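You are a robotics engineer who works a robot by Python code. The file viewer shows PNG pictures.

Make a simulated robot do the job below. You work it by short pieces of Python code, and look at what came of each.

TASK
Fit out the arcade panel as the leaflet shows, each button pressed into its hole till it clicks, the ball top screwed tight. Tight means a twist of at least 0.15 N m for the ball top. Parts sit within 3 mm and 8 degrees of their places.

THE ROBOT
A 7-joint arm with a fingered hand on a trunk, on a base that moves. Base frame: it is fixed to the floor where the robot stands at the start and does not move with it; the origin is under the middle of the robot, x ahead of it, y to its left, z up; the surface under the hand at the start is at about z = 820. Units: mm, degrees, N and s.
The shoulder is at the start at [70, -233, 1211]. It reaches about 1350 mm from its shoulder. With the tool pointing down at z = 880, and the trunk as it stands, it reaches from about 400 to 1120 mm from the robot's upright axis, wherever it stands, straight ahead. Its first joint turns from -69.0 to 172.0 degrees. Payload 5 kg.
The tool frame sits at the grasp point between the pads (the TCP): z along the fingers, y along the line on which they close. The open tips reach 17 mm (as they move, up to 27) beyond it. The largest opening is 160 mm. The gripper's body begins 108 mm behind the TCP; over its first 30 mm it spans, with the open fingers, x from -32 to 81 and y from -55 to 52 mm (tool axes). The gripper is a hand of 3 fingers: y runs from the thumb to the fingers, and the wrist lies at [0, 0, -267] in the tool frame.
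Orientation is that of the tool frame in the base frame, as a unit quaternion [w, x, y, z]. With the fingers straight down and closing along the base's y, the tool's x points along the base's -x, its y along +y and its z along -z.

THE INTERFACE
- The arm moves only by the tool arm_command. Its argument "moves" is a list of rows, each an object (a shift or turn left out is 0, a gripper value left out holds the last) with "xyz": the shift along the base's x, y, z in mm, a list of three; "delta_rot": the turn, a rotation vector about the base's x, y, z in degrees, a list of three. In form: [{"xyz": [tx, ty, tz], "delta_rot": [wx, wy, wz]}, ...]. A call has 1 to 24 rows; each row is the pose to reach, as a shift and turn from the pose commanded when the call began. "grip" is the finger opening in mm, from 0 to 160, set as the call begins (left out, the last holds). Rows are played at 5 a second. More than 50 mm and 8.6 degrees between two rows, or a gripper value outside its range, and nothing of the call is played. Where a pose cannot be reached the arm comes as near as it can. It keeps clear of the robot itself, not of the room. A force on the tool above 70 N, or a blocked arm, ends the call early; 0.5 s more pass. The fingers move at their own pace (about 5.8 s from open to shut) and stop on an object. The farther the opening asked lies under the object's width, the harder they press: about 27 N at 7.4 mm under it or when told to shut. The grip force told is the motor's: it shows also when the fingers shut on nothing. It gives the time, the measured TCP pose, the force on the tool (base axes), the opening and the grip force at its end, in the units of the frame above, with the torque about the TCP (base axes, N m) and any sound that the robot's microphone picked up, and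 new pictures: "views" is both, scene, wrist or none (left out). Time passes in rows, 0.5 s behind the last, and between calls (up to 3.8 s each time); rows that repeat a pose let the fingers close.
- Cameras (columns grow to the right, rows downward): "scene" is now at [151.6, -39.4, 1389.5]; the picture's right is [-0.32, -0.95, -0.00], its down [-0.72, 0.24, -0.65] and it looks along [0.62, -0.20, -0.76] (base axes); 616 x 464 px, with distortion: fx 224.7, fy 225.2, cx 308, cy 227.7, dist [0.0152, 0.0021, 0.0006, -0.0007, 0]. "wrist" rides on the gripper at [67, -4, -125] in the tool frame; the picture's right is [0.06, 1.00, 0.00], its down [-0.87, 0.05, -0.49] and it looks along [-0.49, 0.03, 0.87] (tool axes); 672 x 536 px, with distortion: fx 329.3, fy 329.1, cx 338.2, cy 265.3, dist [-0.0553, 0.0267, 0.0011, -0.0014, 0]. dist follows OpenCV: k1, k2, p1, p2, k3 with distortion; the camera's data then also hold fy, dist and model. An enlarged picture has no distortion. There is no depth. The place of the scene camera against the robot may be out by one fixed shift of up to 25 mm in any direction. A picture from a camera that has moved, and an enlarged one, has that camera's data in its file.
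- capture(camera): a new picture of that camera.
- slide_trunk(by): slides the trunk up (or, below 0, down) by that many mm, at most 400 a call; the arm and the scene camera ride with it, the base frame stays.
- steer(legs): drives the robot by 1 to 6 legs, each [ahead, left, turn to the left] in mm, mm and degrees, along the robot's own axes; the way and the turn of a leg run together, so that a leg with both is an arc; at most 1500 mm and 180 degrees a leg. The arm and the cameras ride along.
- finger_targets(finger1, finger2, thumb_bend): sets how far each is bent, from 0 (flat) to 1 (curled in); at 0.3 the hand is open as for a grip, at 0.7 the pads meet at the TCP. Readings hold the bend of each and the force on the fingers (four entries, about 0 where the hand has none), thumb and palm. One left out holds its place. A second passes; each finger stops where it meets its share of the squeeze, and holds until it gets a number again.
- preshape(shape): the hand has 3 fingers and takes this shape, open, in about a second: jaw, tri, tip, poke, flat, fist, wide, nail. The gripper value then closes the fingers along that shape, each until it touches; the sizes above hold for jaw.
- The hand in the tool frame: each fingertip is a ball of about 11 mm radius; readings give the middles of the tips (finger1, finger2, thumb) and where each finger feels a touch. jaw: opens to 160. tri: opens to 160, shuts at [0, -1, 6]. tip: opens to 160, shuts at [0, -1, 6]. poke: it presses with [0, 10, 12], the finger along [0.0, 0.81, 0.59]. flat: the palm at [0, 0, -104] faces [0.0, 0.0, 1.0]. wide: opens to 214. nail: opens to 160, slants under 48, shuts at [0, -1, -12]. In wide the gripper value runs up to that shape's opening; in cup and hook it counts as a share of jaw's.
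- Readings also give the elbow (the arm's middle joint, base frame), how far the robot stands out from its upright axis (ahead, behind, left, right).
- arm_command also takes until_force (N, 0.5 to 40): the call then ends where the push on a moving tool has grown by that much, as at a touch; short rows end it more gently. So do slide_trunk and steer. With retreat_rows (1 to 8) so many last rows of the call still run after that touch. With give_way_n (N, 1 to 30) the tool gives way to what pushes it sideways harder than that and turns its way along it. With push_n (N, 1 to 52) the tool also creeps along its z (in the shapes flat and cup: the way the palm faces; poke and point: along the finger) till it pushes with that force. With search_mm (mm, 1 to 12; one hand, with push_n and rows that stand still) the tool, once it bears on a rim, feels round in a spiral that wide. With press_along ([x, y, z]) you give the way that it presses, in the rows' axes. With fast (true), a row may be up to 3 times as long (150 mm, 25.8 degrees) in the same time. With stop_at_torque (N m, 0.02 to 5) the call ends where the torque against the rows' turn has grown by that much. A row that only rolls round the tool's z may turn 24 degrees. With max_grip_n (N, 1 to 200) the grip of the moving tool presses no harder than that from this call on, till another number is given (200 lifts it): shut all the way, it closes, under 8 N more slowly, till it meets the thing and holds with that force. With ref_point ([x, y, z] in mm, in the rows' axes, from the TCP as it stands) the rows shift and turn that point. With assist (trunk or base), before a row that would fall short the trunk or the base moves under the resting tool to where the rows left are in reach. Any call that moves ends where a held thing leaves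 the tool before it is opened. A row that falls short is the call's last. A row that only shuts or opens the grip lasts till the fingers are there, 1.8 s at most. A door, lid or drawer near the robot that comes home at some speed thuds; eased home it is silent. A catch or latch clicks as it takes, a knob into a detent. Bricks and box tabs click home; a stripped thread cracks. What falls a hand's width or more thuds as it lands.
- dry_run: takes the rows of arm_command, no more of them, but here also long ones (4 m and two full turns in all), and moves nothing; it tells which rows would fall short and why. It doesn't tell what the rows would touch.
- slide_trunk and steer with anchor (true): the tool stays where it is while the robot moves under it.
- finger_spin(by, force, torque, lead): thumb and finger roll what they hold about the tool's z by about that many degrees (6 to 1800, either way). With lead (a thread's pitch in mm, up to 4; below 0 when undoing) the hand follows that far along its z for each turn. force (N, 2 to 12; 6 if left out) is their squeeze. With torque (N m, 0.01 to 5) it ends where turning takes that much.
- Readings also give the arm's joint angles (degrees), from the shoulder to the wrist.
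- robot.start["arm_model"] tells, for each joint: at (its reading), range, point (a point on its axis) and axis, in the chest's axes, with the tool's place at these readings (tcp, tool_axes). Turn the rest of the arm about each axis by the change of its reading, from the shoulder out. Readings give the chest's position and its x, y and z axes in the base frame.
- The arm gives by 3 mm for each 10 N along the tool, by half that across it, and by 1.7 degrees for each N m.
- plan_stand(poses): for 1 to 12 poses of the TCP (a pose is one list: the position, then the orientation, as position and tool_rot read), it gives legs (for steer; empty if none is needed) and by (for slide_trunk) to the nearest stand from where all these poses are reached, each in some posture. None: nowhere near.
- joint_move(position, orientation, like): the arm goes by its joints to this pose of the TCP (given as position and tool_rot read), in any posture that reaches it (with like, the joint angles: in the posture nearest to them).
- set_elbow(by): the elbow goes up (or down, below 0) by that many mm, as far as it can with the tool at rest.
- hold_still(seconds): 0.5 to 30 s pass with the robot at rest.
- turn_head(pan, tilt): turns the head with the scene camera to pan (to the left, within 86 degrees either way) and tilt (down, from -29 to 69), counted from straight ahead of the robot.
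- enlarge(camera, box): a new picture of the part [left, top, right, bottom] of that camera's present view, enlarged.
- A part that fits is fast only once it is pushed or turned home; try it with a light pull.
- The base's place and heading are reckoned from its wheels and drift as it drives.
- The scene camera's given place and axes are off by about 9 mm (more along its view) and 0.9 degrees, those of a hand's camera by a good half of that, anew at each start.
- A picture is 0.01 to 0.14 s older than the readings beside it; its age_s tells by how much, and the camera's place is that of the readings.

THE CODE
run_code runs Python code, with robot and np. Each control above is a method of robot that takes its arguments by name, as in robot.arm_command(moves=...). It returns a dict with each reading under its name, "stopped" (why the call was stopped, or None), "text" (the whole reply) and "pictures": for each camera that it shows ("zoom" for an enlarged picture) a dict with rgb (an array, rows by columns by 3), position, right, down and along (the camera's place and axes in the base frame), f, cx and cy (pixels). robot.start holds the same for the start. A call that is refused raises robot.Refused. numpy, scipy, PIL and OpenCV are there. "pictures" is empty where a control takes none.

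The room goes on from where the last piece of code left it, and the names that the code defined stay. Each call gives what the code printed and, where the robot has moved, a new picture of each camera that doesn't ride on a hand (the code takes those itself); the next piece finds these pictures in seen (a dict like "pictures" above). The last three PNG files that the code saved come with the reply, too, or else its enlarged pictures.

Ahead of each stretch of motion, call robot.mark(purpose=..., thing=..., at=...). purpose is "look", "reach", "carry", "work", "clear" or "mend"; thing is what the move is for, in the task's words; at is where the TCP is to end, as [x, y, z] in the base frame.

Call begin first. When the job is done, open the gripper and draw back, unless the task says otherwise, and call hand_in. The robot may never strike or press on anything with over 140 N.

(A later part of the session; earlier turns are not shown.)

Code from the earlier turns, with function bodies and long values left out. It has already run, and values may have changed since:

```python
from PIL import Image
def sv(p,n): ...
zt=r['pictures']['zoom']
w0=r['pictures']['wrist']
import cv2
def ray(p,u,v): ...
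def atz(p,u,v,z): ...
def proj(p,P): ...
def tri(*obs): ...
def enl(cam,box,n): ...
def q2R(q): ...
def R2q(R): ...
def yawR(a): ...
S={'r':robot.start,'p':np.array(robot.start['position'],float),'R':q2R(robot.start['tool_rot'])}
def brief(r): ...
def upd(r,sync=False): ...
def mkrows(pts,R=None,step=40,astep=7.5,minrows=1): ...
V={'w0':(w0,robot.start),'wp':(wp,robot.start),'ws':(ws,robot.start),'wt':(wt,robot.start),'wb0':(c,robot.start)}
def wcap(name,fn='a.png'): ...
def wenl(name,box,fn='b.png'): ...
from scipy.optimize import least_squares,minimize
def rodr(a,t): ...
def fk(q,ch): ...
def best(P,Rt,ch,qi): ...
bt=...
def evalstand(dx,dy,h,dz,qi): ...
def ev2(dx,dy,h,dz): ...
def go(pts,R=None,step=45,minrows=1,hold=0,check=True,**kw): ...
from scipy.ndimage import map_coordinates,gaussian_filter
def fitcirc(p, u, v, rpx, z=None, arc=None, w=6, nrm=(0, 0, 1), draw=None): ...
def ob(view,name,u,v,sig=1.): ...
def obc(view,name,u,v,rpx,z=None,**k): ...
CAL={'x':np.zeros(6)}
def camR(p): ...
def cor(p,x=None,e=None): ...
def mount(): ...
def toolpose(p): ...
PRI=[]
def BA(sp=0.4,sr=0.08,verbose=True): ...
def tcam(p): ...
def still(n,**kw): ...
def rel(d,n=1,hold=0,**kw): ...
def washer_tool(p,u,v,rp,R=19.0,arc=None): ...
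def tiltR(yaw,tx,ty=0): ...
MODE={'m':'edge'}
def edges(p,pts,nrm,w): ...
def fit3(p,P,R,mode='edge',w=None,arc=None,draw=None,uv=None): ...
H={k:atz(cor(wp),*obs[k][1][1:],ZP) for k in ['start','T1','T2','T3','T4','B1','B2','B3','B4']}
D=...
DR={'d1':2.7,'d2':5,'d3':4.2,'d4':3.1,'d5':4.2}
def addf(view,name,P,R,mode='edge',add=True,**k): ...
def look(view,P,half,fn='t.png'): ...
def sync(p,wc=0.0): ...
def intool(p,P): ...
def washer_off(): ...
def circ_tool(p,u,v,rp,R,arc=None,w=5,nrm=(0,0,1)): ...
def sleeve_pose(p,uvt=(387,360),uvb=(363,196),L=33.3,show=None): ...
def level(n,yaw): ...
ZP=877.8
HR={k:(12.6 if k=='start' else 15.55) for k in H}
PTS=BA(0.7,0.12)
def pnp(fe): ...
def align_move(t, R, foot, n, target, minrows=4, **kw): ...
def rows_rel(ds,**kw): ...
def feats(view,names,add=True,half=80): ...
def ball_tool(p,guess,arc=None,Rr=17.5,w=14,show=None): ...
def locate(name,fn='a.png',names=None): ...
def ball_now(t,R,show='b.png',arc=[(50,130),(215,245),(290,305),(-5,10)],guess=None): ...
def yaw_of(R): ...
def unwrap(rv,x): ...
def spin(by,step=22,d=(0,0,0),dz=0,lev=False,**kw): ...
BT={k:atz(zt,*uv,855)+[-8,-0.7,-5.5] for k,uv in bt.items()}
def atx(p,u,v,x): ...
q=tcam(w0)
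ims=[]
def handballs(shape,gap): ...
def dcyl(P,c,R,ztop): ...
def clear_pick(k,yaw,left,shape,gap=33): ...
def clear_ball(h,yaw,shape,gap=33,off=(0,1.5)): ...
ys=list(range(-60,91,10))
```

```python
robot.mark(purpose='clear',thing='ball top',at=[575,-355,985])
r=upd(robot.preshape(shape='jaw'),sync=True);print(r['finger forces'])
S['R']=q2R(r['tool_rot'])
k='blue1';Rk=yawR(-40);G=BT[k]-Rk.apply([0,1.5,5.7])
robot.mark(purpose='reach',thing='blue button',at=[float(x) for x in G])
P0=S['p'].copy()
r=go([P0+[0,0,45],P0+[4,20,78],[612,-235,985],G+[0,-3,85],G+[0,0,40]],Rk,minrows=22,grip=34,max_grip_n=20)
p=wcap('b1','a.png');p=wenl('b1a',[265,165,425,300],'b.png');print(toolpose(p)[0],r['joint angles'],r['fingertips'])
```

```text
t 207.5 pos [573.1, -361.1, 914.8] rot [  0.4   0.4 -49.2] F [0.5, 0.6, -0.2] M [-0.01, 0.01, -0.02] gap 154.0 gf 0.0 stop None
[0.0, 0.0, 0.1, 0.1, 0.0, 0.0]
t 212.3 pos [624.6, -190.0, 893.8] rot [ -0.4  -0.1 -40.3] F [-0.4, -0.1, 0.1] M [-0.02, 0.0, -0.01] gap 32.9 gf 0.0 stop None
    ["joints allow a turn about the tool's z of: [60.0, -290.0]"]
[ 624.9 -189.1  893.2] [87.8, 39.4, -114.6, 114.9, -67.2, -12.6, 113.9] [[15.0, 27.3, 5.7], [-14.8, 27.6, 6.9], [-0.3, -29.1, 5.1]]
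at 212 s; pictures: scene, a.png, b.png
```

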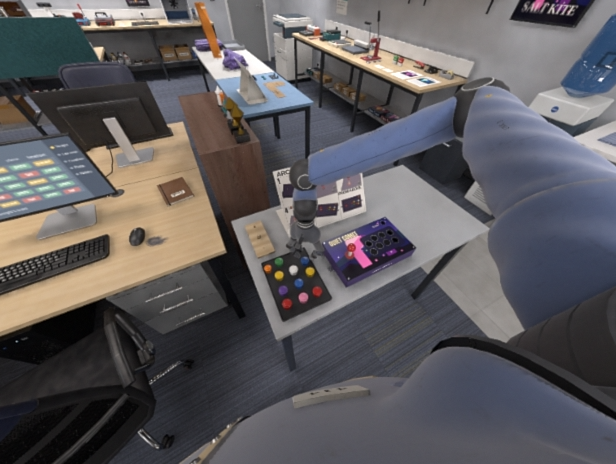

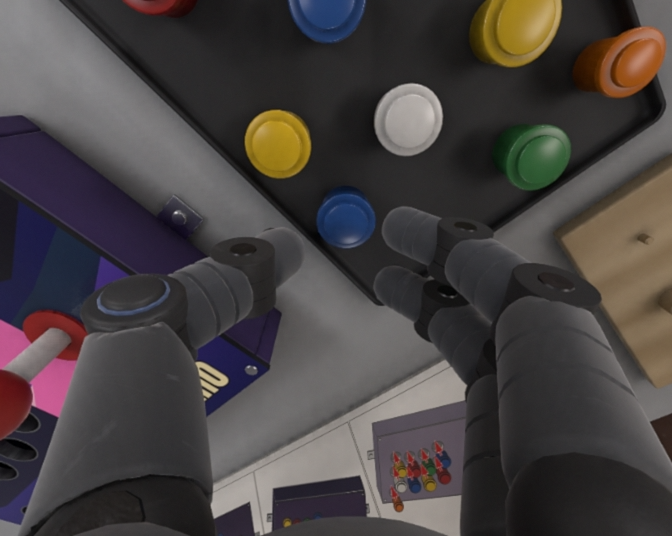

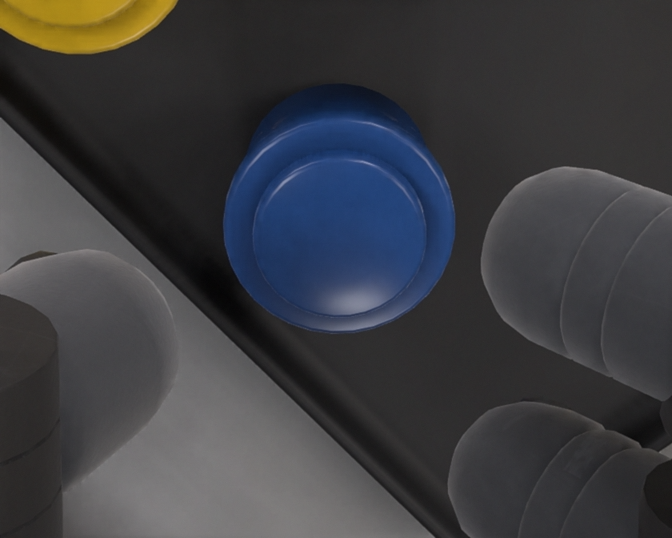

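```python
q=tcam(V['b1'][0]);print('jaw f',atx(q,466,227,26),atx(q,556,282,27),'th',atx(q,243,249,13),atx(q,133,294,15))
a=wenl('b1y',[460,0,572,80],'a.png');b_=wenl('b1o',[565,15,672,105],'b.png')
for k in ['yel1','white','green','blue1']:
    p=look('b1_'+k,BT[k],56,'c.png');im=p['rgb'].copy()
    f,C=fit3(p,BT[k],16.6,arc=[(-20,200)] if k!='green' else [(-70,130)],w=18,draw=im);print(k,C,f[2:],BT[k])
p=V['b1_blue1'][0];q=cor(p)
for z in (822,824,826):
    f,C=fit3(p,np.r_[C[:2],z],14.7,arc=[(205,335)],w=12,draw=im);print(z,C,f[2:])
Image.fromarray(im).save('c.png')
```

```text
jaw f [ 26.   44.9 -14.1] [ 27.   57.1 -52.5] th [ 13.  -37.5 -19.2] [ 15.  -59.2 -53.7]
yel1 [ 572.7 -192.   849.5] (np.float64(17.38), 0.64) [ 572.2 -192.6  849.5]
white [ 601.1 -131.5  849.5] (np.float64(16.38), 0.33) [ 601.  -132.7  849.5]
green [655.4 -86.1 849.5] (np.float64(16.36), 0.3) [656.4 -86.  849.5]
blue1 [ 626.2 -186.6  849.5] (np.float64(16.38), 0.24) [ 626.  -188.4  849.5]
822 [ 627.7 -187.6  822. ] (np.float64(14.8), 0.05)
824 [ 627.1 -187.2  824. ] (np.float64(14.65), 0.21)
826 [ 626.5 -186.8  826. ] (np.float64(14.51), 0.21)
at 212 s; pictures: a.png, b.png, c.png
```

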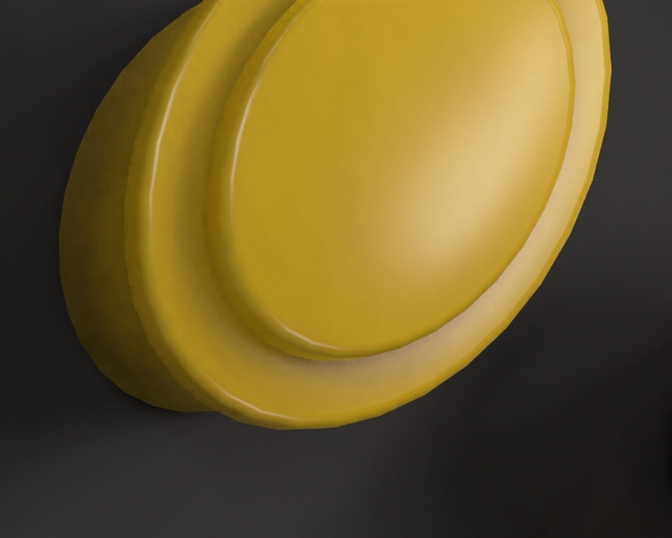

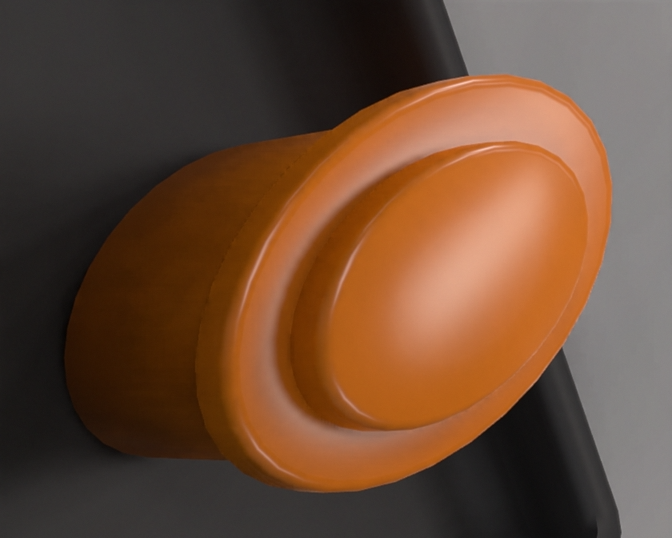

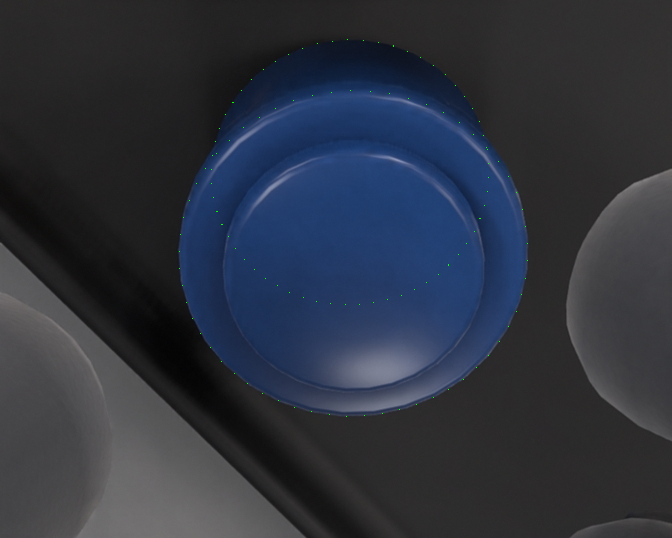

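```python
def handballs(shape,gap):
    g=(gap-33)/2
    F=[(27.4+g,6.3,10),(44.9+.9*g,-14,11.5),(57+.6*g,-52.5,14.5)];T=[(-29-g,5.1,12),(-37.5-.9*g,-19,13),(-59-.6*g,-54,16)]
    out=[]
    for x,C in [(15,F),(-15,F),(0,T)]:
        C=np.array(C+[(np.sign(C[0][0])*40,-105,16)])
        for i in range(3):
            for a in np.linspace(0,1,8): c=C[i]*(1-a)+C[i+1]*a;out.append([x,*c])
    return np.array(out)
RF=lambda k:13.6 if k=='orange' else 16.55
RB=lambda k:11.6 if k=='orange' else 14.6
def tbox(c,half):
    u,v=proj(tcam(w0),c)[0];return [u-half,v-half*.8,u+half,v+half*.8]
def ringfit(q,c,R,n,arcs,w,free='xyz',im=None):
    # outline of known radius R about axis n; arcs in degrees: 0 = +y (picture right), 90 = -x (picture down)
    e1=np.array([0,1.,0])-n*n[1];e1/=np.linalg.norm(e1);e2=np.cross(n,e1)
    a=np.radians(np.concatenate([np.arange(a0,a1,3) for a0,a1 in arcs]));dirs=np.cos(a)[:,None]*e1+np.sin(a)[:,None]*e2;c=np.array(c,float);m=len(free)
    for ww in (w,max(3,w/2),3):
        pts=proj(q,c+R*dirs);nn=proj(q,c+R*1.01*dirs)-pts;nn/=np.linalg.norm(nn,axis=1)[:,None]
        E,st=edges(q,pts,nn,ww)
        s=least_squares(lambda x:((proj(q,c+np.r_[x,np.zeros(3-m)]+R*dirs)-E)*nn).sum(1),np.zeros(m),loss='cauchy',f_scale=.7);c=c+np.r_[s.x,np.zeros(3-m)]
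    if im is not None:
        for u in proj(q,c+R*dirs): cv2.circle(im,(int(round(u[0])),int(round(u[1]))),0,(255,0,255),-1)
    return c,round(float(np.median(np.abs(s.fun))),2)
def coarse(q,c,R,arcs,span=4):
    im=gaussian_filter(q['rgb'].astype(float),(1.5,1.5,0));a=np.radians(np.concatenate([np.arange(a0,a1,4) for a0,a1 in arcs]));dirs=np.c_[-np.sin(a),np.cos(a),0*a];bst=(-1,c)
    A=proj(q,c+(R-.45)*dirs);B=proj(q,c+(R+.45)*dirs);u0=proj(q,c)[0]
    sm=lambda P:np.stack([map_coordinates(im[...,i],[P[:,1],P[:,0]],order=1,mode='nearest') for i in range(3)],1)
    for dx in np.arange(-span,span+.1,.33):
        for dy in np.arange(-span,span+.1,.33):
            du=proj(q,c+[dx,dy,0])[0]-u0;sc=np.sqrt(np.linalg.norm(sm(A+du)-sm(B+du),axis=1)).mean()
            if sc>bst[0]: bst=(sc,c+[dx,dy,0])
    return bst[1]
def see_button(k,fn='b.png'):
    p=wcap('tmp','a.png');tt=(np.array(S['r']['position'])+toolpose(p)[0])/2;R=toolpose(p)[1];g=R.inv().apply(BT[k]-tt)
    p=wenl('tb',tbox(g,58),fn);q=tcam(p);im=p['rgb'].copy();n=R.inv().apply([0,0,-1.])
    c=coarse(q,g,RF(k),[(-20,200)]);c3,res=ringfit(q,c,RF(k),n,[(-20,200)],6,im=im);Image.fromarray(im).save(fn)
    o=q['position'];z=(g[2]+c3[2])/2;c=o+(c3-o)*(z-o[2])/(c3[2]-o[2])
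    print(k,'expected',g,'seen',c3,'res',res,'use',c,'base',tt+R.apply(c));S['p']=tt;return c,R
for k in BT: BT[k][2]=848.7
GP=np.array([-0.2,1.2,7.3])
def held(k,fn='b.png'):
    p=wenl('tb',tbox(GP+[0,0,6],62),fn);q=tcam(p);im=p['rgb'].copy();n=np.array([0,0,1.]);arcs=[(0,12),(55,140),(215,240)]
    c=coarse(q,GP,RF(k),arcs,3);b=None
    for it in range(2):
        c,r1=ringfit(q,c,RF(k),n,arcs,5,im=im if it else None)
        b=coarse(q,c+[0,0,23.],RB(k),[(222,300)],2) if b is None else np.r_[b[:2],c[2]+23*n[2]]
        b,r2=ringfit(q,b,RB(k),n,[(222,300)],5,'xy',im=im if it else None);n=(b-c)/np.linalg.norm(b-c)
    Image.fromarray(im).save(fn);print('held flange',c,'foot',b,'tilt',np.degrees(n[:2]),'res',r1,r2);return c,b,n
def grasp(k):
    c,R=see_button(k,'c.png');d=R.apply(c-GP)
    go([S['p']+d*[.8,.8,.5],S['p']+d],minrows=4)
    held(k,'a.png')
    r=still(1,grip=0,max_grip_n=9);print(r['fingertips'],r['finger forces'])
    return held(k)
c,b,n=grasp('blue1')
```

```text
blue1 expected [-0.1  1.8 44.8] seen [ 0.   2.9 45.5] res 0.22 use [ 0.2  2.9 45.2] base [ 626.5 -187.4  848.4]
t 213.5 pos [626.8, -187.7, 858.2] rot [ -0.2  -0.1 -40.3] F [-0.3, -0.3, 0.6] M [-0.02, -0.02, 0.01] gap 32.9 gf 0.0 stop None
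    ["joints allow a turn about the tool's z of: [60.0, -290.0]"]
held flange [ 1.6 -0.3  7.4] foot [ 0.7 -0.1 30.4] tilt [-2.1  0.6] res 0.31 0.24
t 214.5 pos [626.4, -187.8, 858.4] rot [ -0.2  -0.1 -40.3] F [0.1, 0.1, 1.3] M [0.01, 0.01, -0.04] gap 22.1 gf 9.2 stop None
    ['mean force: [0.05, -0.11, 0.26]', 'touch: [[10.5, 15.7, 7.4], [-10.8, 15.1, 7.4], [0.4, -14.3, 8.4]]', "joints allow a turn about the tool's z of: [60.0, -290.0]"]
[[15.3, 23.2, 7.1], [-15.0, 21.6, 8.0], [0.3, -23.0, 5.4]] [4.3, 3.7, 0.0, 0.0, 8.0, 0.0]
held flange [0.9 2.7 7.7] foot [ 0.1  3.  30.7] tilt [-2.1  0.8] res 0.28 0.21
at 215 s; pictures: scene, c.png, a.png, b.png
```

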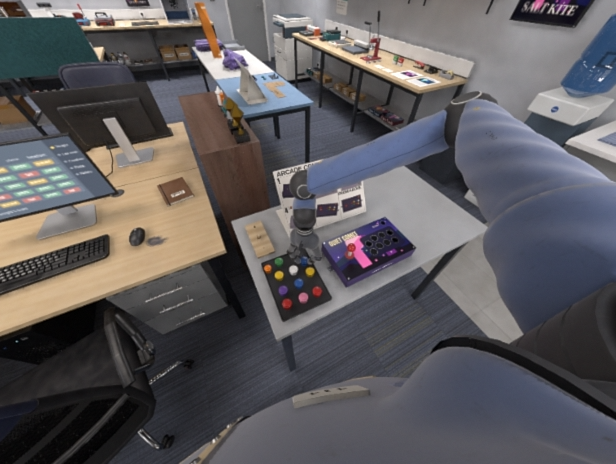

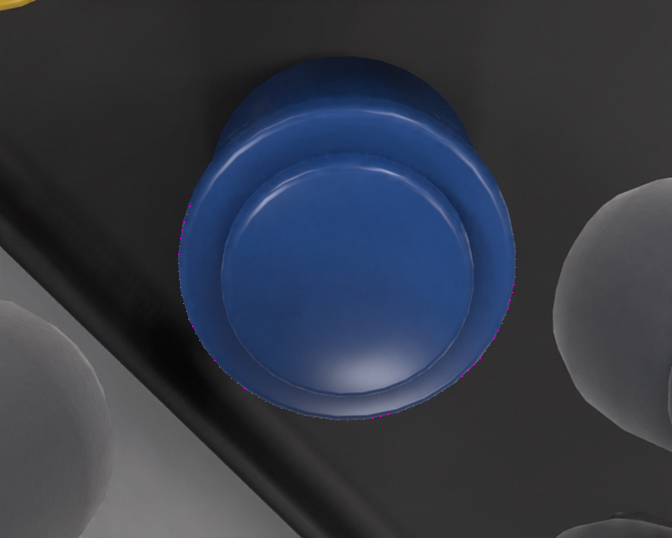

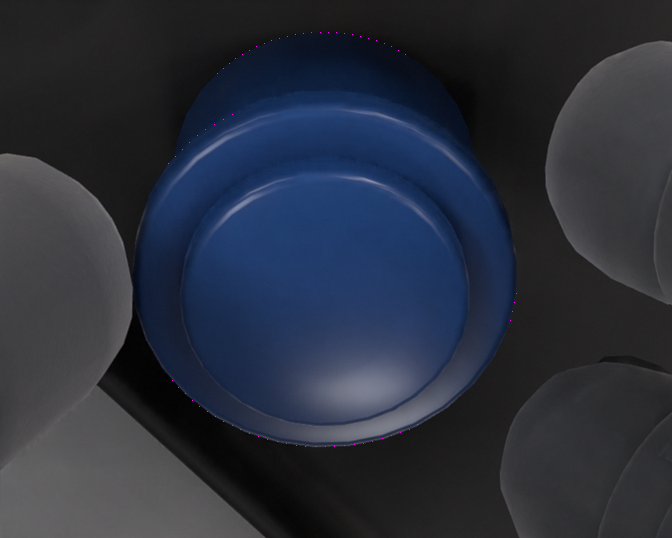

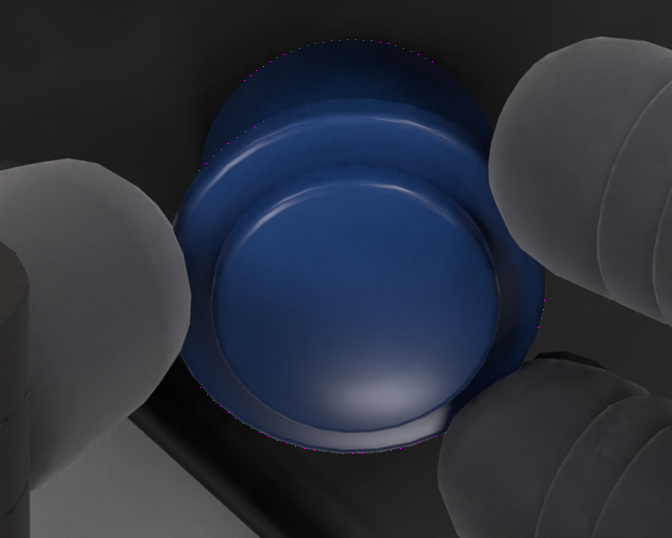

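```python
def sil(q,c,n,G_,fl,ft):
    R,rb,T,L,rho=G_
    e1=np.array([0,1.,0])-n*n[1];e1/=np.linalg.norm(e1);e2=np.cross(n,e1);out=[];nr=[]
    for a,cand in ((fl,[(R-rho+rho*np.cos(t),-rho*np.sin(t)) for t in np.radians([0,20,40,60])]+[(R,T)]),(ft,[(rb,L)])):
        if not len(a): continue
        dirs=np.cos(a)[:,None]*e1+np.sin(a)[:,None]*e2;tg=-np.sin(a)[:,None]*e1+np.cos(a)[:,None]*e2
        P0=c+cand[0][0]*dirs+cand[0][1]*n;u0=proj(q,P0);t_=proj(q,P0+.1*tg)-u0;nn=np.c_[t_[:,1],-t_[:,0]];nn/=np.linalg.norm(nn,axis=1)[:,None]
        nn*=np.sign(((proj(q,P0+.1*dirs)-u0)*nn).sum(1))[:,None]
        U=np.array([proj(q,c+r_*dirs+h*n) for r_,h in cand]);i=(U*nn).sum(2).argmax(0);out.append(U[i,np.arange(len(a))]);nr.append(nn)
    return np.vstack(out),np.vstack(nr)
def AR(arcs,st=3): return np.radians(np.concatenate([np.arange(a0,a1,st) for a0,a1 in arcs])) if arcs else np.array([])
items=[]
for view,k in [('w7_b','red1'),('w7_b','yel1'),('w14t','red1'),('w14t','yel1'),('w14t','white'),('b1_blue1','blue1'),('b1_green','green'),('b1o','orange')]:
    p=V[view][0];q=tcam(p);t_,R_=toolpose(p);c0=R_.inv().apply(BT[k]-t_);n0=R_.inv().apply([0,0,-1.])
    v=q['position']-c0;a0=np.degrees(np.arctan2(-v[0],v[1]));wf=45 if view=='b1_blue1' else 60
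    fl=AR([(a0+75,a0+285)]);ft=AR([(a0-wf,a0+wf)])
    x=np.r_[coarse(q,c0,RF(k),[(a0+100,a0+260)],3),RB(k),2.5,22.5]
    for w in (7,4,3):
        pts,nn=sil(q,x[:3],n0,(RF(k),*x[3:],1.),fl,ft);E,_=edges(q,pts,nn,w*(1.6 if q['f']>1800 else 1))
        s=least_squares(lambda x:((sil(q,x[:3],n0,(RF(k),*x[3:],1.),fl,ft)[0]-E)*nn).sum(1),x,loss='cauchy',f_scale=.7);x=s.x
    print(view,k,t_+R_.apply(x[:3]),np.round(x[3:],2).tolist(),np.median(np.abs(s.fun)).round(2))
```

```text
w7_b red1 [ 485.5 -187.8  845.6] [14.85, -0.1, 23.3] 0.26
w7_b yel1 [ 572.7 -194.   849.6] [14.56, 2.78, 22.57] 0.01
w14t red1 [ 485.2 -186.8  846.6] [14.75, 1.49, 23.31] 0.24
w14t yel1 [ 572.3 -192.4  849.9] [14.61, -0.21, 22.49] 0.02
w14t white [ 601.1 -133.   849.8] [14.13, 0.72, 23.27] 0.02
b1_blue1 blue1 [ 626.7 -186.9  847.8] [14.53, 3.64, 22.49] 0.22
b1_green green [656.1 -85.6 847.8] [14.53, 1.31, 22.47] 0.17
b1o orange [639.6 -36.1 847.5] [11.61, 2.67, 22.36] 0.29
at 215 s; pictures: none, as the robot has not moved
```

```python
PROF=lambda k:(13.6,11.6,2.7,22.45,1.) if k=='orange' else (16.55,14.56,2.7,22.5,1.)
GP=np.array([0.0,2.4,8.0])
def fitbutton(p,k,c0,n0,fl,ft,free_n=True,zp=None,fn=None,span=3.5):
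    q=tcam(p);c=coarse(q,np.array(c0,float),RF(k),fl,span);x=np.r_[c,n0[:2]];fl_=AR(fl,2);ft_=AR(ft,2)
    N=lambda x:np.r_[x[3:5],np.sqrt(1-x[3]**2-x[4]**2)]
    for w in (10,5,3):
        pts,nn=sil(q,x[:3],N(x),PROF(k),fl_,ft_);E,_=edges(q,pts,nn,w)
        if w==10: E[:len(fl_)]=edges(q,pts[:len(fl_)]+nn[:len(fl_)],nn[:len(fl_)],4)[0]
        s=least_squares(lambda x:np.r_[((sil(q,x[:3],N(x),PROF(k),fl_,ft_)[0]-E)*nn).sum(1),np.repeat((x[3:5]-n0[:2])*(3 if free_n else 300),6),np.repeat((x[2]-zp)*0.5 if zp is not None else 0,8)],x,loss='soft_l1',f_scale=.5);x=s.x
    if fn:
        im=p['rgb'].copy()
        for u in sil(q,x[:3],N(x),PROF(k),fl_,ft_)[0]: cv2.circle(im,(int(round(u[0])),int(round(u[1]))),0,(255,0,255),-1)
        Image.fromarray(im).save(fn)
    return x[:3],N(x),[round(float(np.median(np.abs(e))),2) for e in (s.fun[:len(fl_)],s.fun[len(fl_):len(fl_)+len(ft_)])]
def held(k,fn='b.png',zp=None,c0=None):
    p=wenl('tb',tbox(GP+[0,0,12],66),fn)
    c,n,res=fitbutton(p,k,GP if c0 is None else c0,np.array([0,0,1.]),[(-6,14),(60,148)],[(232,308)],zp=zp,fn=fn)
    b=c+PROF(k)[3]*n;print('held flange',c,'foot',b,'tilt',np.degrees(n[:2]),'res',res);return c,b,n
c,b,n=held('blue1','c.png')
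HN=dict(T1='far row, first',T2='far row, second',T3='far row, third',T4='far row, fourth',B1='near row, first',B2='near row, second',B3='near row, third',B4='near row, fourth',start='start')
def colour(k): return {'yel':'yellow'}.get(k.rstrip('12'),k.rstrip('12'))+' button'
def carry(k,h,b,n,yaw):
    sync(V['tb'][0],0.4);P0=S['p'].copy();Rt=level(n,yaw);T=H[h]+[0,0,14]-Rt.apply(b)
    robot.mark(purpose='carry',thing=colour(k),at=[float(x) for x in T-[0,0,20]])
    mid=P0+(T-P0)*(-361-P0[1])/(T[1]-P0[1]);mid[2]=1000;u=(T-P0)*[1,1,0];u/=np.linalg.norm(u)
    r=go([P0+[0,0,28],P0+[0,0,55]+u*6,mid,T-u*10+[0,0,32],T],Rt,minrows=16);print(r['joint angles'],r['finger forces']);return r
r=carry('blue1','T3',b,n,-40)
PF=['B1','B2','B3','B4','T1','T2','T4','start','d1','d2','d3','d4']
t,R,e=locate('h1',names=[x for x in PF if x in PTS]);c,b,n=held('blue1',zp=c[2]);print('foot',t+R.apply(b),'axis',np.degrees(R.apply(n))[:2],H['T3'])
```

```text
held flange [2.7 2.2 6.2] foot [ 0.7  3.  28.6] tilt [-5.3  2. ] res [1.27, 0.24]
t 218.2 pos [625.0, -544.4, 919.9] rot [  0.    5.5 -40.2] F [-0.3, -0.8, 0.1] M [-0.01, -0.01, -0.04] gap 21.7 gf 8.7 stop None
    ['touch: [[10.1, 16.1, 8.2], [-11.0, 15.1, 7.0], [-0.1, -13.2, 7.6]]', "joints allow a turn about the tool's z of: [100.0, -250.0]"]
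[94.9, 67.4, -119.2, 102.4, -68.6, 0.6, 74.1] [4.5, 4.0, 0.0, 0.0, 7.8, 0.1]
feats ['B2', 'start', 'd4']
pnp [1.07, 1.46, 1.23, 0.06, -0.08, 0.04] rms 0.38 tool [626.78, -542.86, 920.47] [0.04, 5.5, -40.13]
held flange [2.6 2.5 6.3] foot [ 0.5  3.3 28.7] tilt [-5.2  2.2] res [0.73, 0.22]
foot [ 626.  -539.   891.8] axis [0.3 0.2] [ 625.1 -539.5  877.8]
at 218 s; pictures: scene, c.png, a.png, b.png
```

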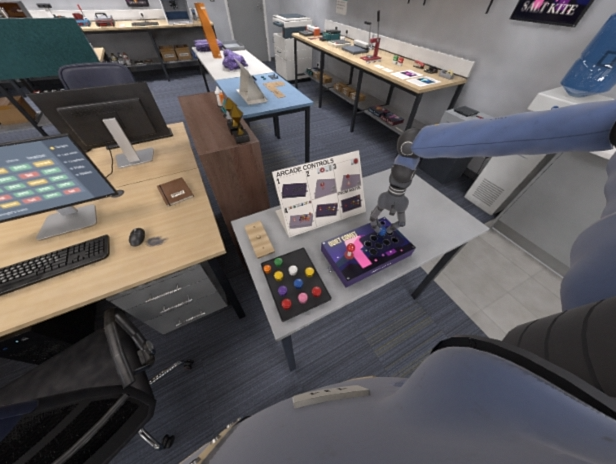

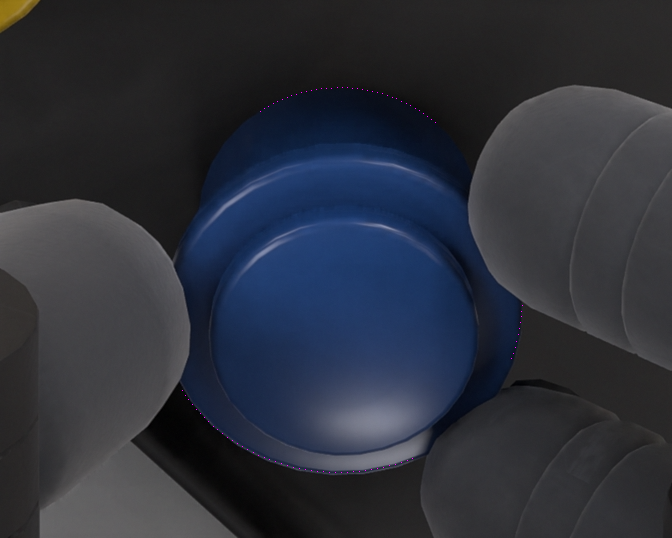

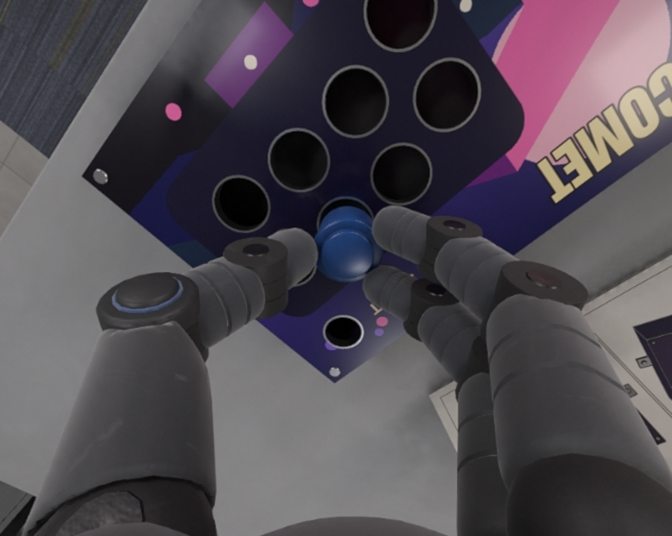

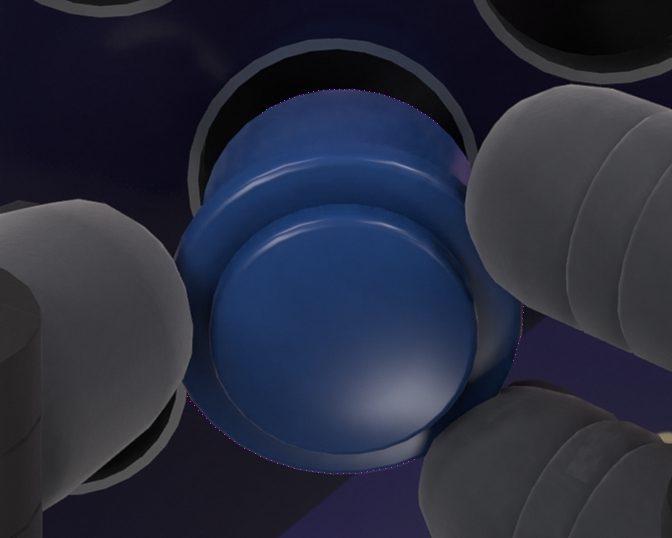

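```python
from scipy.signal import find_peaks
def edges(p,pts,nrm,w):
    im=gaussian_filter(p['rgb'].astype(float),(0.7,0.7,0));t=np.arange(-w,w+.01,.25);out=[];st=[]
    for q,n in zip(pts,nrm):
        xy=q+t[:,None]*n;tg=np.array([-n[1],n[0]])
        pr=np.mean([np.stack([map_coordinates(im[...,c],[(xy+s*tg)[:,1],(xy+s*tg)[:,0]],order=1,mode='nearest') for c in range(3)],1) for s in (-2,0,2)],0)
        if MODE['m']=='ridge':
            g=gaussian_filter(pr[:,1],2);i=g.argmax();lo=g.min();m=g>(lo+g[i])/2;a=i;b=i
            while a>0 and m[a-1]: a-=1
            while b<len(g)-1 and m[b+1]: b+=1
            out.append((xy[a]+xy[b])/2);st.append(g[i]);continue
        g=np.linalg.norm(np.gradient(gaussian_filter(np.sqrt(pr+4),(1.5,0)),axis=0),axis=1);i=g.argmax()
        if MODE['m']=='outer':
            pk=find_peaks(g,height=0.35*g.max())[0]
            if len(pk): i=pk[-1]
        out.append(xy[i]);st.append(g[i])
    return np.array(out),np.array(st)
def fitbutton(p,k,c0,n0,fl,ft,free_n=True,zp=None,fn=None,span=3.5):
    q=tcam(p);c=coarse(q,np.array(c0,float),RF(k),fl,span);x=np.r_[c,n0[:2]];fl_=AR(fl,2);ft_=AR(ft,2)
    N=lambda x:np.r_[x[3:5],np.sqrt(1-x[3]**2-x[4]**2)];MODE['m']='outer'
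    for w in (10,7,5):
        pts,nn=sil(q,x[:3],N(x),PROF(k),fl_,ft_);E,_=edges(q,pts,nn,w)
        s=least_squares(lambda x:np.r_[((sil(q,x[:3],N(x),PROF(k),fl_,ft_)[0]-E)*nn).sum(1),np.repeat((x[3:5]-n0[:2])*(3 if free_n else 300),6),np.repeat((x[2]-zp)*1.0 if zp is not None else 0,8)],x,loss='soft_l1',f_scale=.5);x=s.x
    MODE['m']='edge'
    if fn:
        im=(255*(p['rgb']/255.)**0.7).astype(np.uint8)
        for u in sil(q,x[:3],N(x),PROF(k),fl_,ft_)[0]: cv2.circle(im,(int(round(u[0])),int(round(u[1]))),0,(255,0,255),-1)
        Image.fromarray(im).save(fn)
    return x[:3],N(x),[round(float(np.median(np.abs(e))),2) for e in (s.fun[:len(fl_)],s.fun[len(fl_):len(fl_)+len(ft_)])]
def feats(view,names,add=False,half=80):
    out=[]
    for k in names:
        P,R,m=(H[k],HR[k],'ridge') if k in H else (D[k],DR[k],'edge')
        u,v=proj(cor(V[view][0]),P)[0];mg=40 if k in H else 12
        if not(mg<u<672-mg and mg<v<520): continue
        p=robot.enlarge(camera='wrist',box=[int(x) for x in (max(0,u-half),max(0,v-half*.8),min(672,u+half),min(536,v+half*.8))])['pictures']['zoom'];V[view+'_'+k]=(p,S['r'])
        q=cor(p);sc=p['f']/np.linalg.norm(P-p['position']);a=AR([(0,360)],5);dirs=np.c_[np.cos(a),np.sin(a),0*a];x=np.r_[P[:2],R];MODE['m']=m
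        for w in (min(3.5,R*.95),1.5,1.2):
            C=np.r_[x[:2],P[2]];pts=proj(q,C+x[2]*dirs);nn=proj(q,C+x[2]*1.01*dirs)-pts;nn/=np.linalg.norm(nn,axis=1)[:,None]
            E,_=edges(q,pts,nn,w*sc);X=np.array([atz(q,*e,P[2])[:2] for e in E])
            s=least_squares(lambda x:np.linalg.norm(X-x[:2],axis=1)-x[2],x,loss='cauchy',f_scale=.12);x=s.x
        MODE['m']='edge'
        if abs(x[2]-R)<0.25 and np.percentile(np.abs(s.fun),70)<0.15:
            f=proj(q,np.r_[x[:2],P[2]])[0];out.append((k,p,f[0],f[1],P))
            if add: ob(view+'_'+k,k,f[0],f[1])
    print('feats',[o[0] for o in out]);return out
c,b,n=held('blue1')
fe=feats('h1',['B1','B2','B3','B4','T1','T2','start','d4','d5'],add=True)
PRI[:]=[(k,2,ZP,0.15) for k in list(H)+list(D)]
CAL0=CAL['x'].copy();PTS2=BA(0.7,0.12,verbose=False);print(CAL0.round(2).tolist(),CAL['x'].round(2).tolist())
for k in H: print(k,H[k],PTS2[k])
for k in H: H[k]=PTS2[k]
for k in D: D[k]=PTS2.get(k,D[k])
t,R,e=pnp(fe);c,b,n=held('blue1');print('foot',t+R.apply(b),'axis',np.degrees(R.apply(n))[:2],H['T3'])
```

```text
held flange [1.5 2.7 7.4] foot [ 0.3  3.3 29.8] tilt [-2.9  1.5] res [0.51, 0.22]
feats ['B2', 'B3', 'B4', 'T1', 'T2', 'start', 'd4', 'd5']
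[-1.29, -2.02, -4.56, -0.31, 0.19, -0.69] [-1.49, -2.27, -5.67, -0.3, 0.2, -0.63]
start [ 683.5 -582.8  877.8] [ 682.5 -583.7  877.8]
T1 [ 600.4 -462.5  877.8] [ 599.3 -463.1  877.8]
T2 [ 619.7 -500.1  877.8] [ 618.6 -500.8  877.8]
T3 [ 625.1 -539.5  877.8] [ 624.  -540.3  877.8]
T4 [ 624.7 -580.   877.8] [ 623.6 -580.8  877.8]
B1 [ 558.2 -462.4  877.8] [ 557.  -462.9  877.8]
B2 [ 577.4 -499.9  877.8] [ 576.2 -500.6  877.8]
B3 [ 582.9 -539.5  877.8] [ 581.7 -540.2  877.8]
B4 [ 581.5 -579.7  877.8] [ 581.2 -580.6  877.8]
pnp [0.68, 0.54, 0.71, 0.04, -0.04, 0.03] rms 0.13 tool [626.31, -543.89, 919.87] [0.0, 5.54, -40.14]
held flange [1.6 2.6 7.2] foot [ 1.   3.1 29.7] tilt [-1.6  1.2] res [0.4, 0.24]
foot [ 624.9 -539.9  890.3] axis [-3.1  1.8] [ 624.  -540.3  877.8]
at 218 s; pictures: b.png
```

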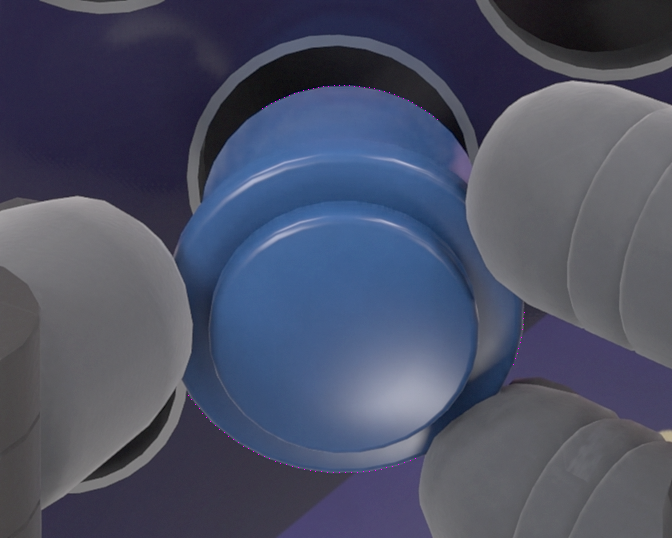

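```python
p=V['tb'][0];n0=np.array([0.003,0.003,1.]);n0/=np.linalg.norm(n0)
c,n,res=fitbutton(p,'blue1',GP,n0,[(-6,14),(60,148)],[(222,312)],free_n=False,fn='b.png');b=c+22.5*n;print(c,b,res,'foot',t+R.apply(b))
im=np.array(Image.open('b.png'))
crop=lambda x,y:cv2.resize(im[y:y+60,x:x+110],None,fx=6,fy=6,interpolation=cv2.INTER_NEAREST)
Image.fromarray(np.vstack([np.hstack([crop(280,430),crop(170,390)]),np.hstack([crop(280,55),crop(450,300)])])).save('c.png')
print(toolpose(p)[0],S['r']['position'],mount()[0])
```

```text
[0.7 2.9 8.1] [ 0.8  3.  30.6] [0.24, 0.25] foot [ 624.9 -540.1  889.4]
[ 625.5 -544.5  919.2] [625.0, -544.4, 919.9] [  66.5   -4.7 -124.5]
at 218 s; pictures: b.png, c.png
```

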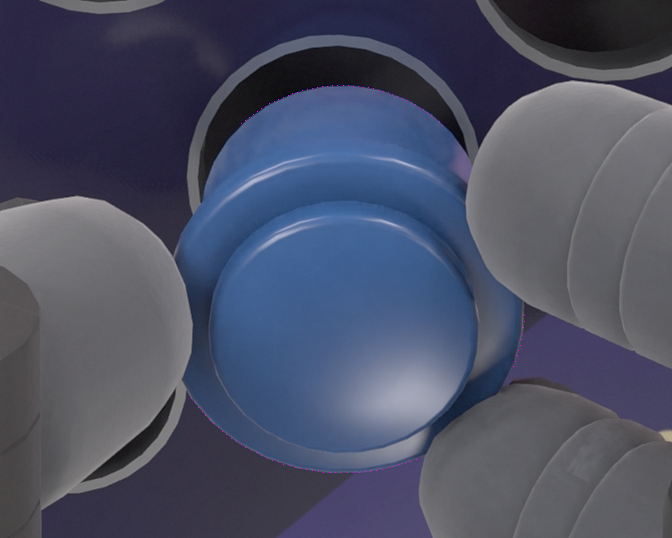

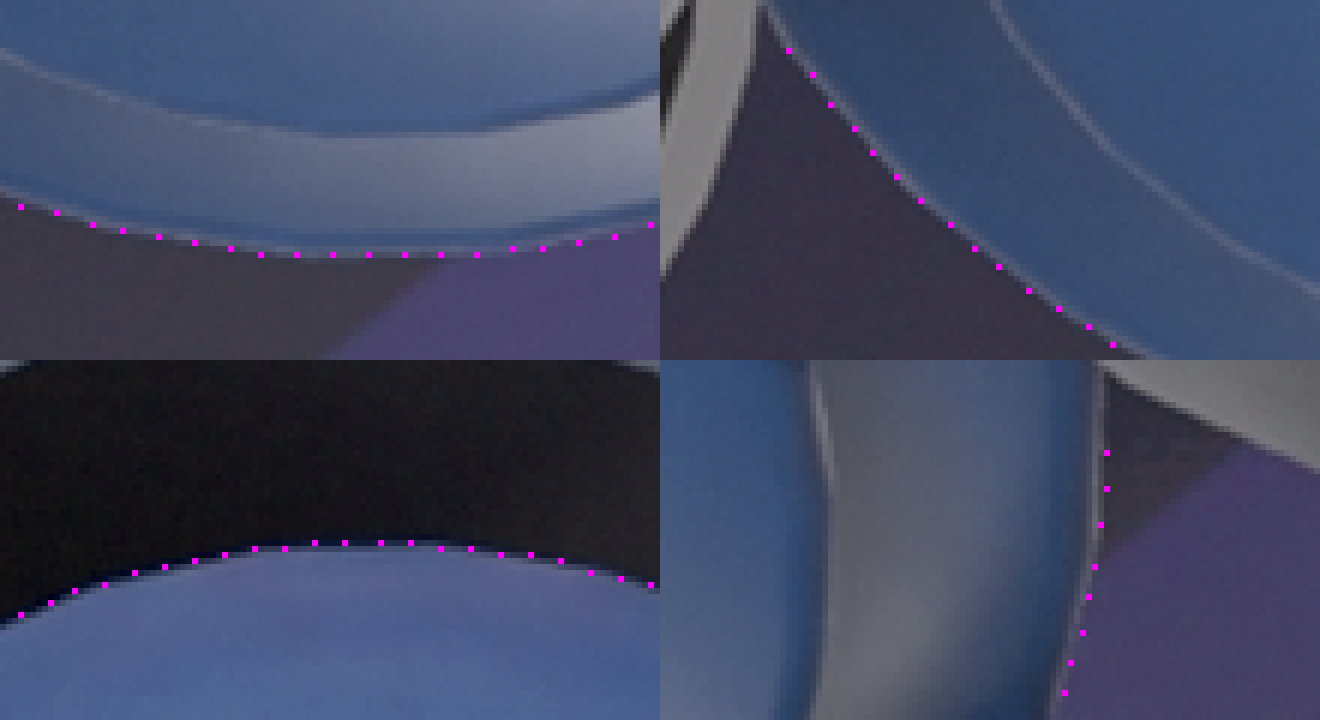

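```python
def held(k,fn='b.png',n0=n0,free=False,c0=None):
    p=wenl('tb',tbox(GP+[0,0,12],66),fn)
    c,n,res=fitbutton(p,k,GP if c0 is None else c0,n0,[(-6,14),(60,148)] if k!='orange' else [(68,135)],[(226,308)] if k!='orange' else [(226,290)],free_n=free,fn=fn)
    b=c+PROF(k)[3]*n;print('held flange',c,'foot',b,'tilt',np.degrees(n[:2]),'res',res);return c,b,n
FILLED=[]
def pf(h): return [x for x in list(H)+['d1','d2','d3','d4','d5'] if x!=h and x not in FILLED]
r=align_move(t,R,b,n,H['T3']+[0,0,2.5],minrows=3)
t,R,e=locate('h2',names=pf('T3'));c,b,n=held('blue1');print('foot-hole',np.round(t+R.apply(b)-H['T3'],2).tolist(),'axis',np.degrees(R.apply(n))[:2])
```

```text
t 219.2 pos [623.6, -543.0, 911.9] rot [ -0.4  -0.1 -40.2] F [0.5, 0.8, 0.6] M [-0.01, 0.01, 0.0] gap 21.7 gf 9.0 stop None
    ['touch: [[10.0, 15.4, 8.0], [-11.4, 15.0, 6.8], [-0.6, -13.3, 8.3]]', "joints allow a turn about the tool's z of: [100.0, -250.0]"]
feats ['start', 'T1', 'T2', 'B2', 'B3', 'B4', 'd4', 'd5']
pnp [-0.34, 0.71, 0.19, 0.07, 0.04, 0.01] rms 0.18 tool [623.21, -542.2, 911.47] [-0.31, -0.09, -40.13]
held flange [0.8 2.9 8. ] foot [ 0.8  3.  30.5] tilt [0.2 0.2] res [0.26, 0.47]
foot-hole [0.48, 0.78, 3.13] axis [-0. -0.]
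at 219 s; pictures: scene, a.png, b.png
```

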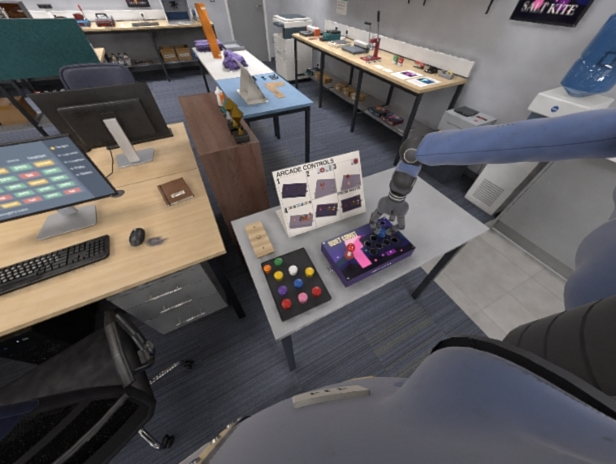

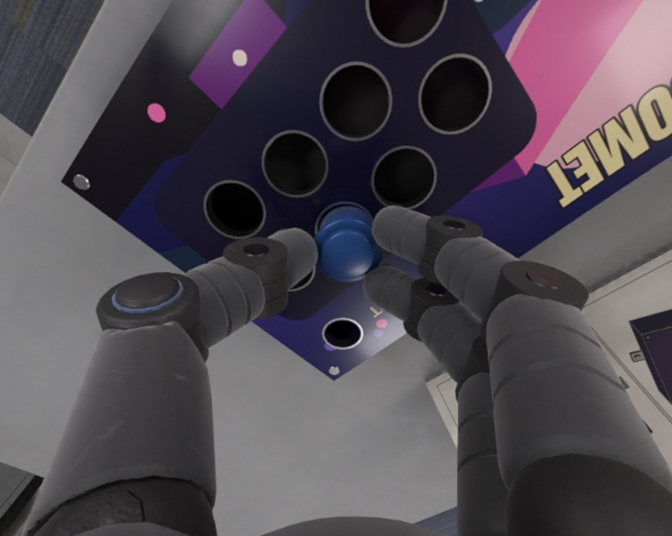

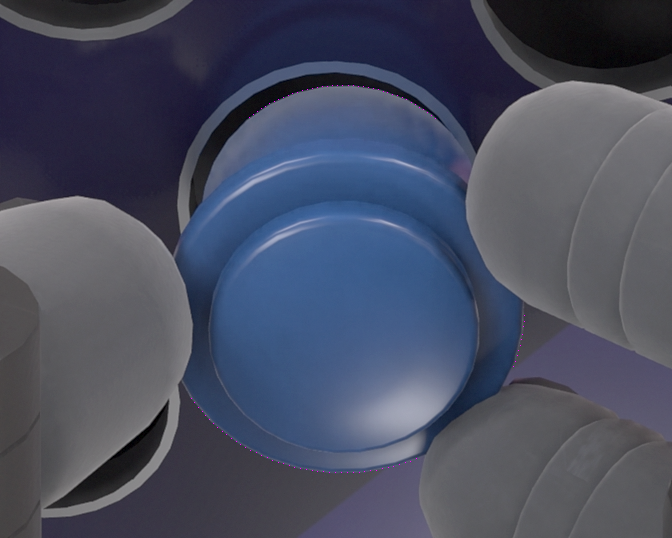

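```python
def insert(k,h,t,R,b,depth):
    d=H[h]-(t+R.apply(b));S['p']=t.copy();z0=d[2]
    zs=[z0*0.3,z0*0.8]+list(np.linspace(z0-1.5,z0-depth,int(np.ceil(depth/3))+1))
    r=rows_rel([[d[0],d[1],z] for z in zs],until_force=4);print(r['finger forces'])
    t,R,e=locate('h3',names=pf(h));p=wenl('tb',tbox(GP+[0,0,12],66),'b.png');dd=t+R.apply(b)-H[h];print('foot-hole',np.round(dd,2).tolist());return t,R,dd
t,R,dd=insert('blue1','T3',t,R,b,10.5)
```

```text
t 221.1 pos [622.0, -544.3, 897.1] rot [ -0.4  -0.4 -40.1] F [0.5, -0.1, 0.0] M [0.06, -0.04, 0.0] gap 21.7 gf 9.2 stop None
    ['touch: [[10.2, 15.7, 8.5], [-10.9, 14.9, 6.8], [1.3, -14.3, 7.6]]', "joints allow a turn about the tool's z of: [100.0, -250.0]"]
[4.9, 4.2, 0.0, 0.0, 7.7, 0.1]
feats ['start', 'T1', 'T2', 'B2', 'B3', 'B4', 'd4', 'd5']
pnp [0.58, 0.44, 0.16, 0.06, 0.0, 0.1] rms 0.21 tool [621.85, -542.86, 897.52] [-0.22, -0.2, -40.1]
foot-hole [-0.81, 0.14, -10.82]
at 221 s; pictures: scene, a.png, b.png
```

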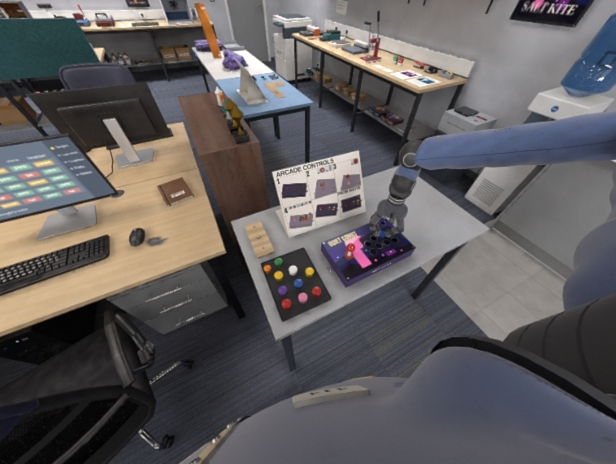

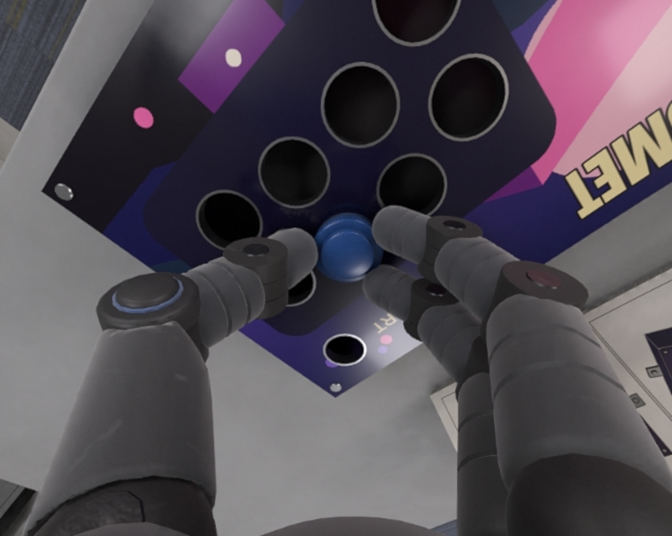

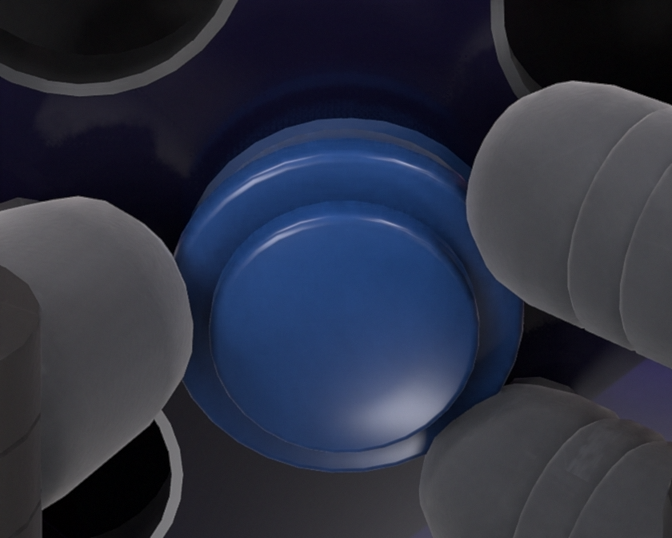

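```python
robot.mark(purpose='work',thing='blue button',at=[float(x) for x in H['T3']+[18,21,25]])
r=still(1,grip=33)
def seat(k,h,t,R,fn='b.png',z0=4,arcs=[(-10,190)]):
    g=R.inv().apply(H[h]+[0,0,z0]-t);p=wenl('tb',tbox(g,60),fn);nn=R.inv().apply([0,0,-1.])
    c,n,res=fitbutton(p,k,g,nn,arcs,[],free_n=False,fn=fn,span=3)
    # the button is on the hole's axis: height where the ray through its middle meets that axis
    o=t+R.apply(tcam(p)['position']);C=t+R.apply(c);d=C-o;s=((H[h]-o)[:2]@d[:2])/(d[:2]@d[:2]);X=o+s*d
    print(k,h,'flange top by size',np.round(C-H[h],2).tolist(),'on axis',np.round(X-H[h],2).tolist(),res[0]);return X[2]-ZP
import warnings;warnings.filterwarnings('ignore')
t,R,e=locate('h3',names=pf('T3'));seat('blue1','T3',t,R,z0=7)
```

```text
t 222.0 pos [621.8, -544.5, 897.1] rot [ -0.4  -0.1 -40.1] F [-0.5, -0.6, 0.3] M [0.0, -0.01, 0.02] gap 31.5 gf 0.2 stop None
    ['mean force: [-0.08, 0.17, 0.25]', "joints allow a turn about the tool's z of: [100.0, -250.0]"]
feats ['start', 'T1', 'T2', 'B2', 'B3', 'B4', 'd4', 'd5']
pnp [0.58, -0.1, -0.05, 0.04, -0.0, 0.1] rms 0.23 tool [621.67, -543.67, 897.41] [-0.23, -0.21, -40.12]
blue1 T3 flange top by size [-0.48, 0.35, 5.24] on axis [0.02, 0.03, 4.06] 0.25
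at 222 s; pictures: scene, a.png, b.png
```

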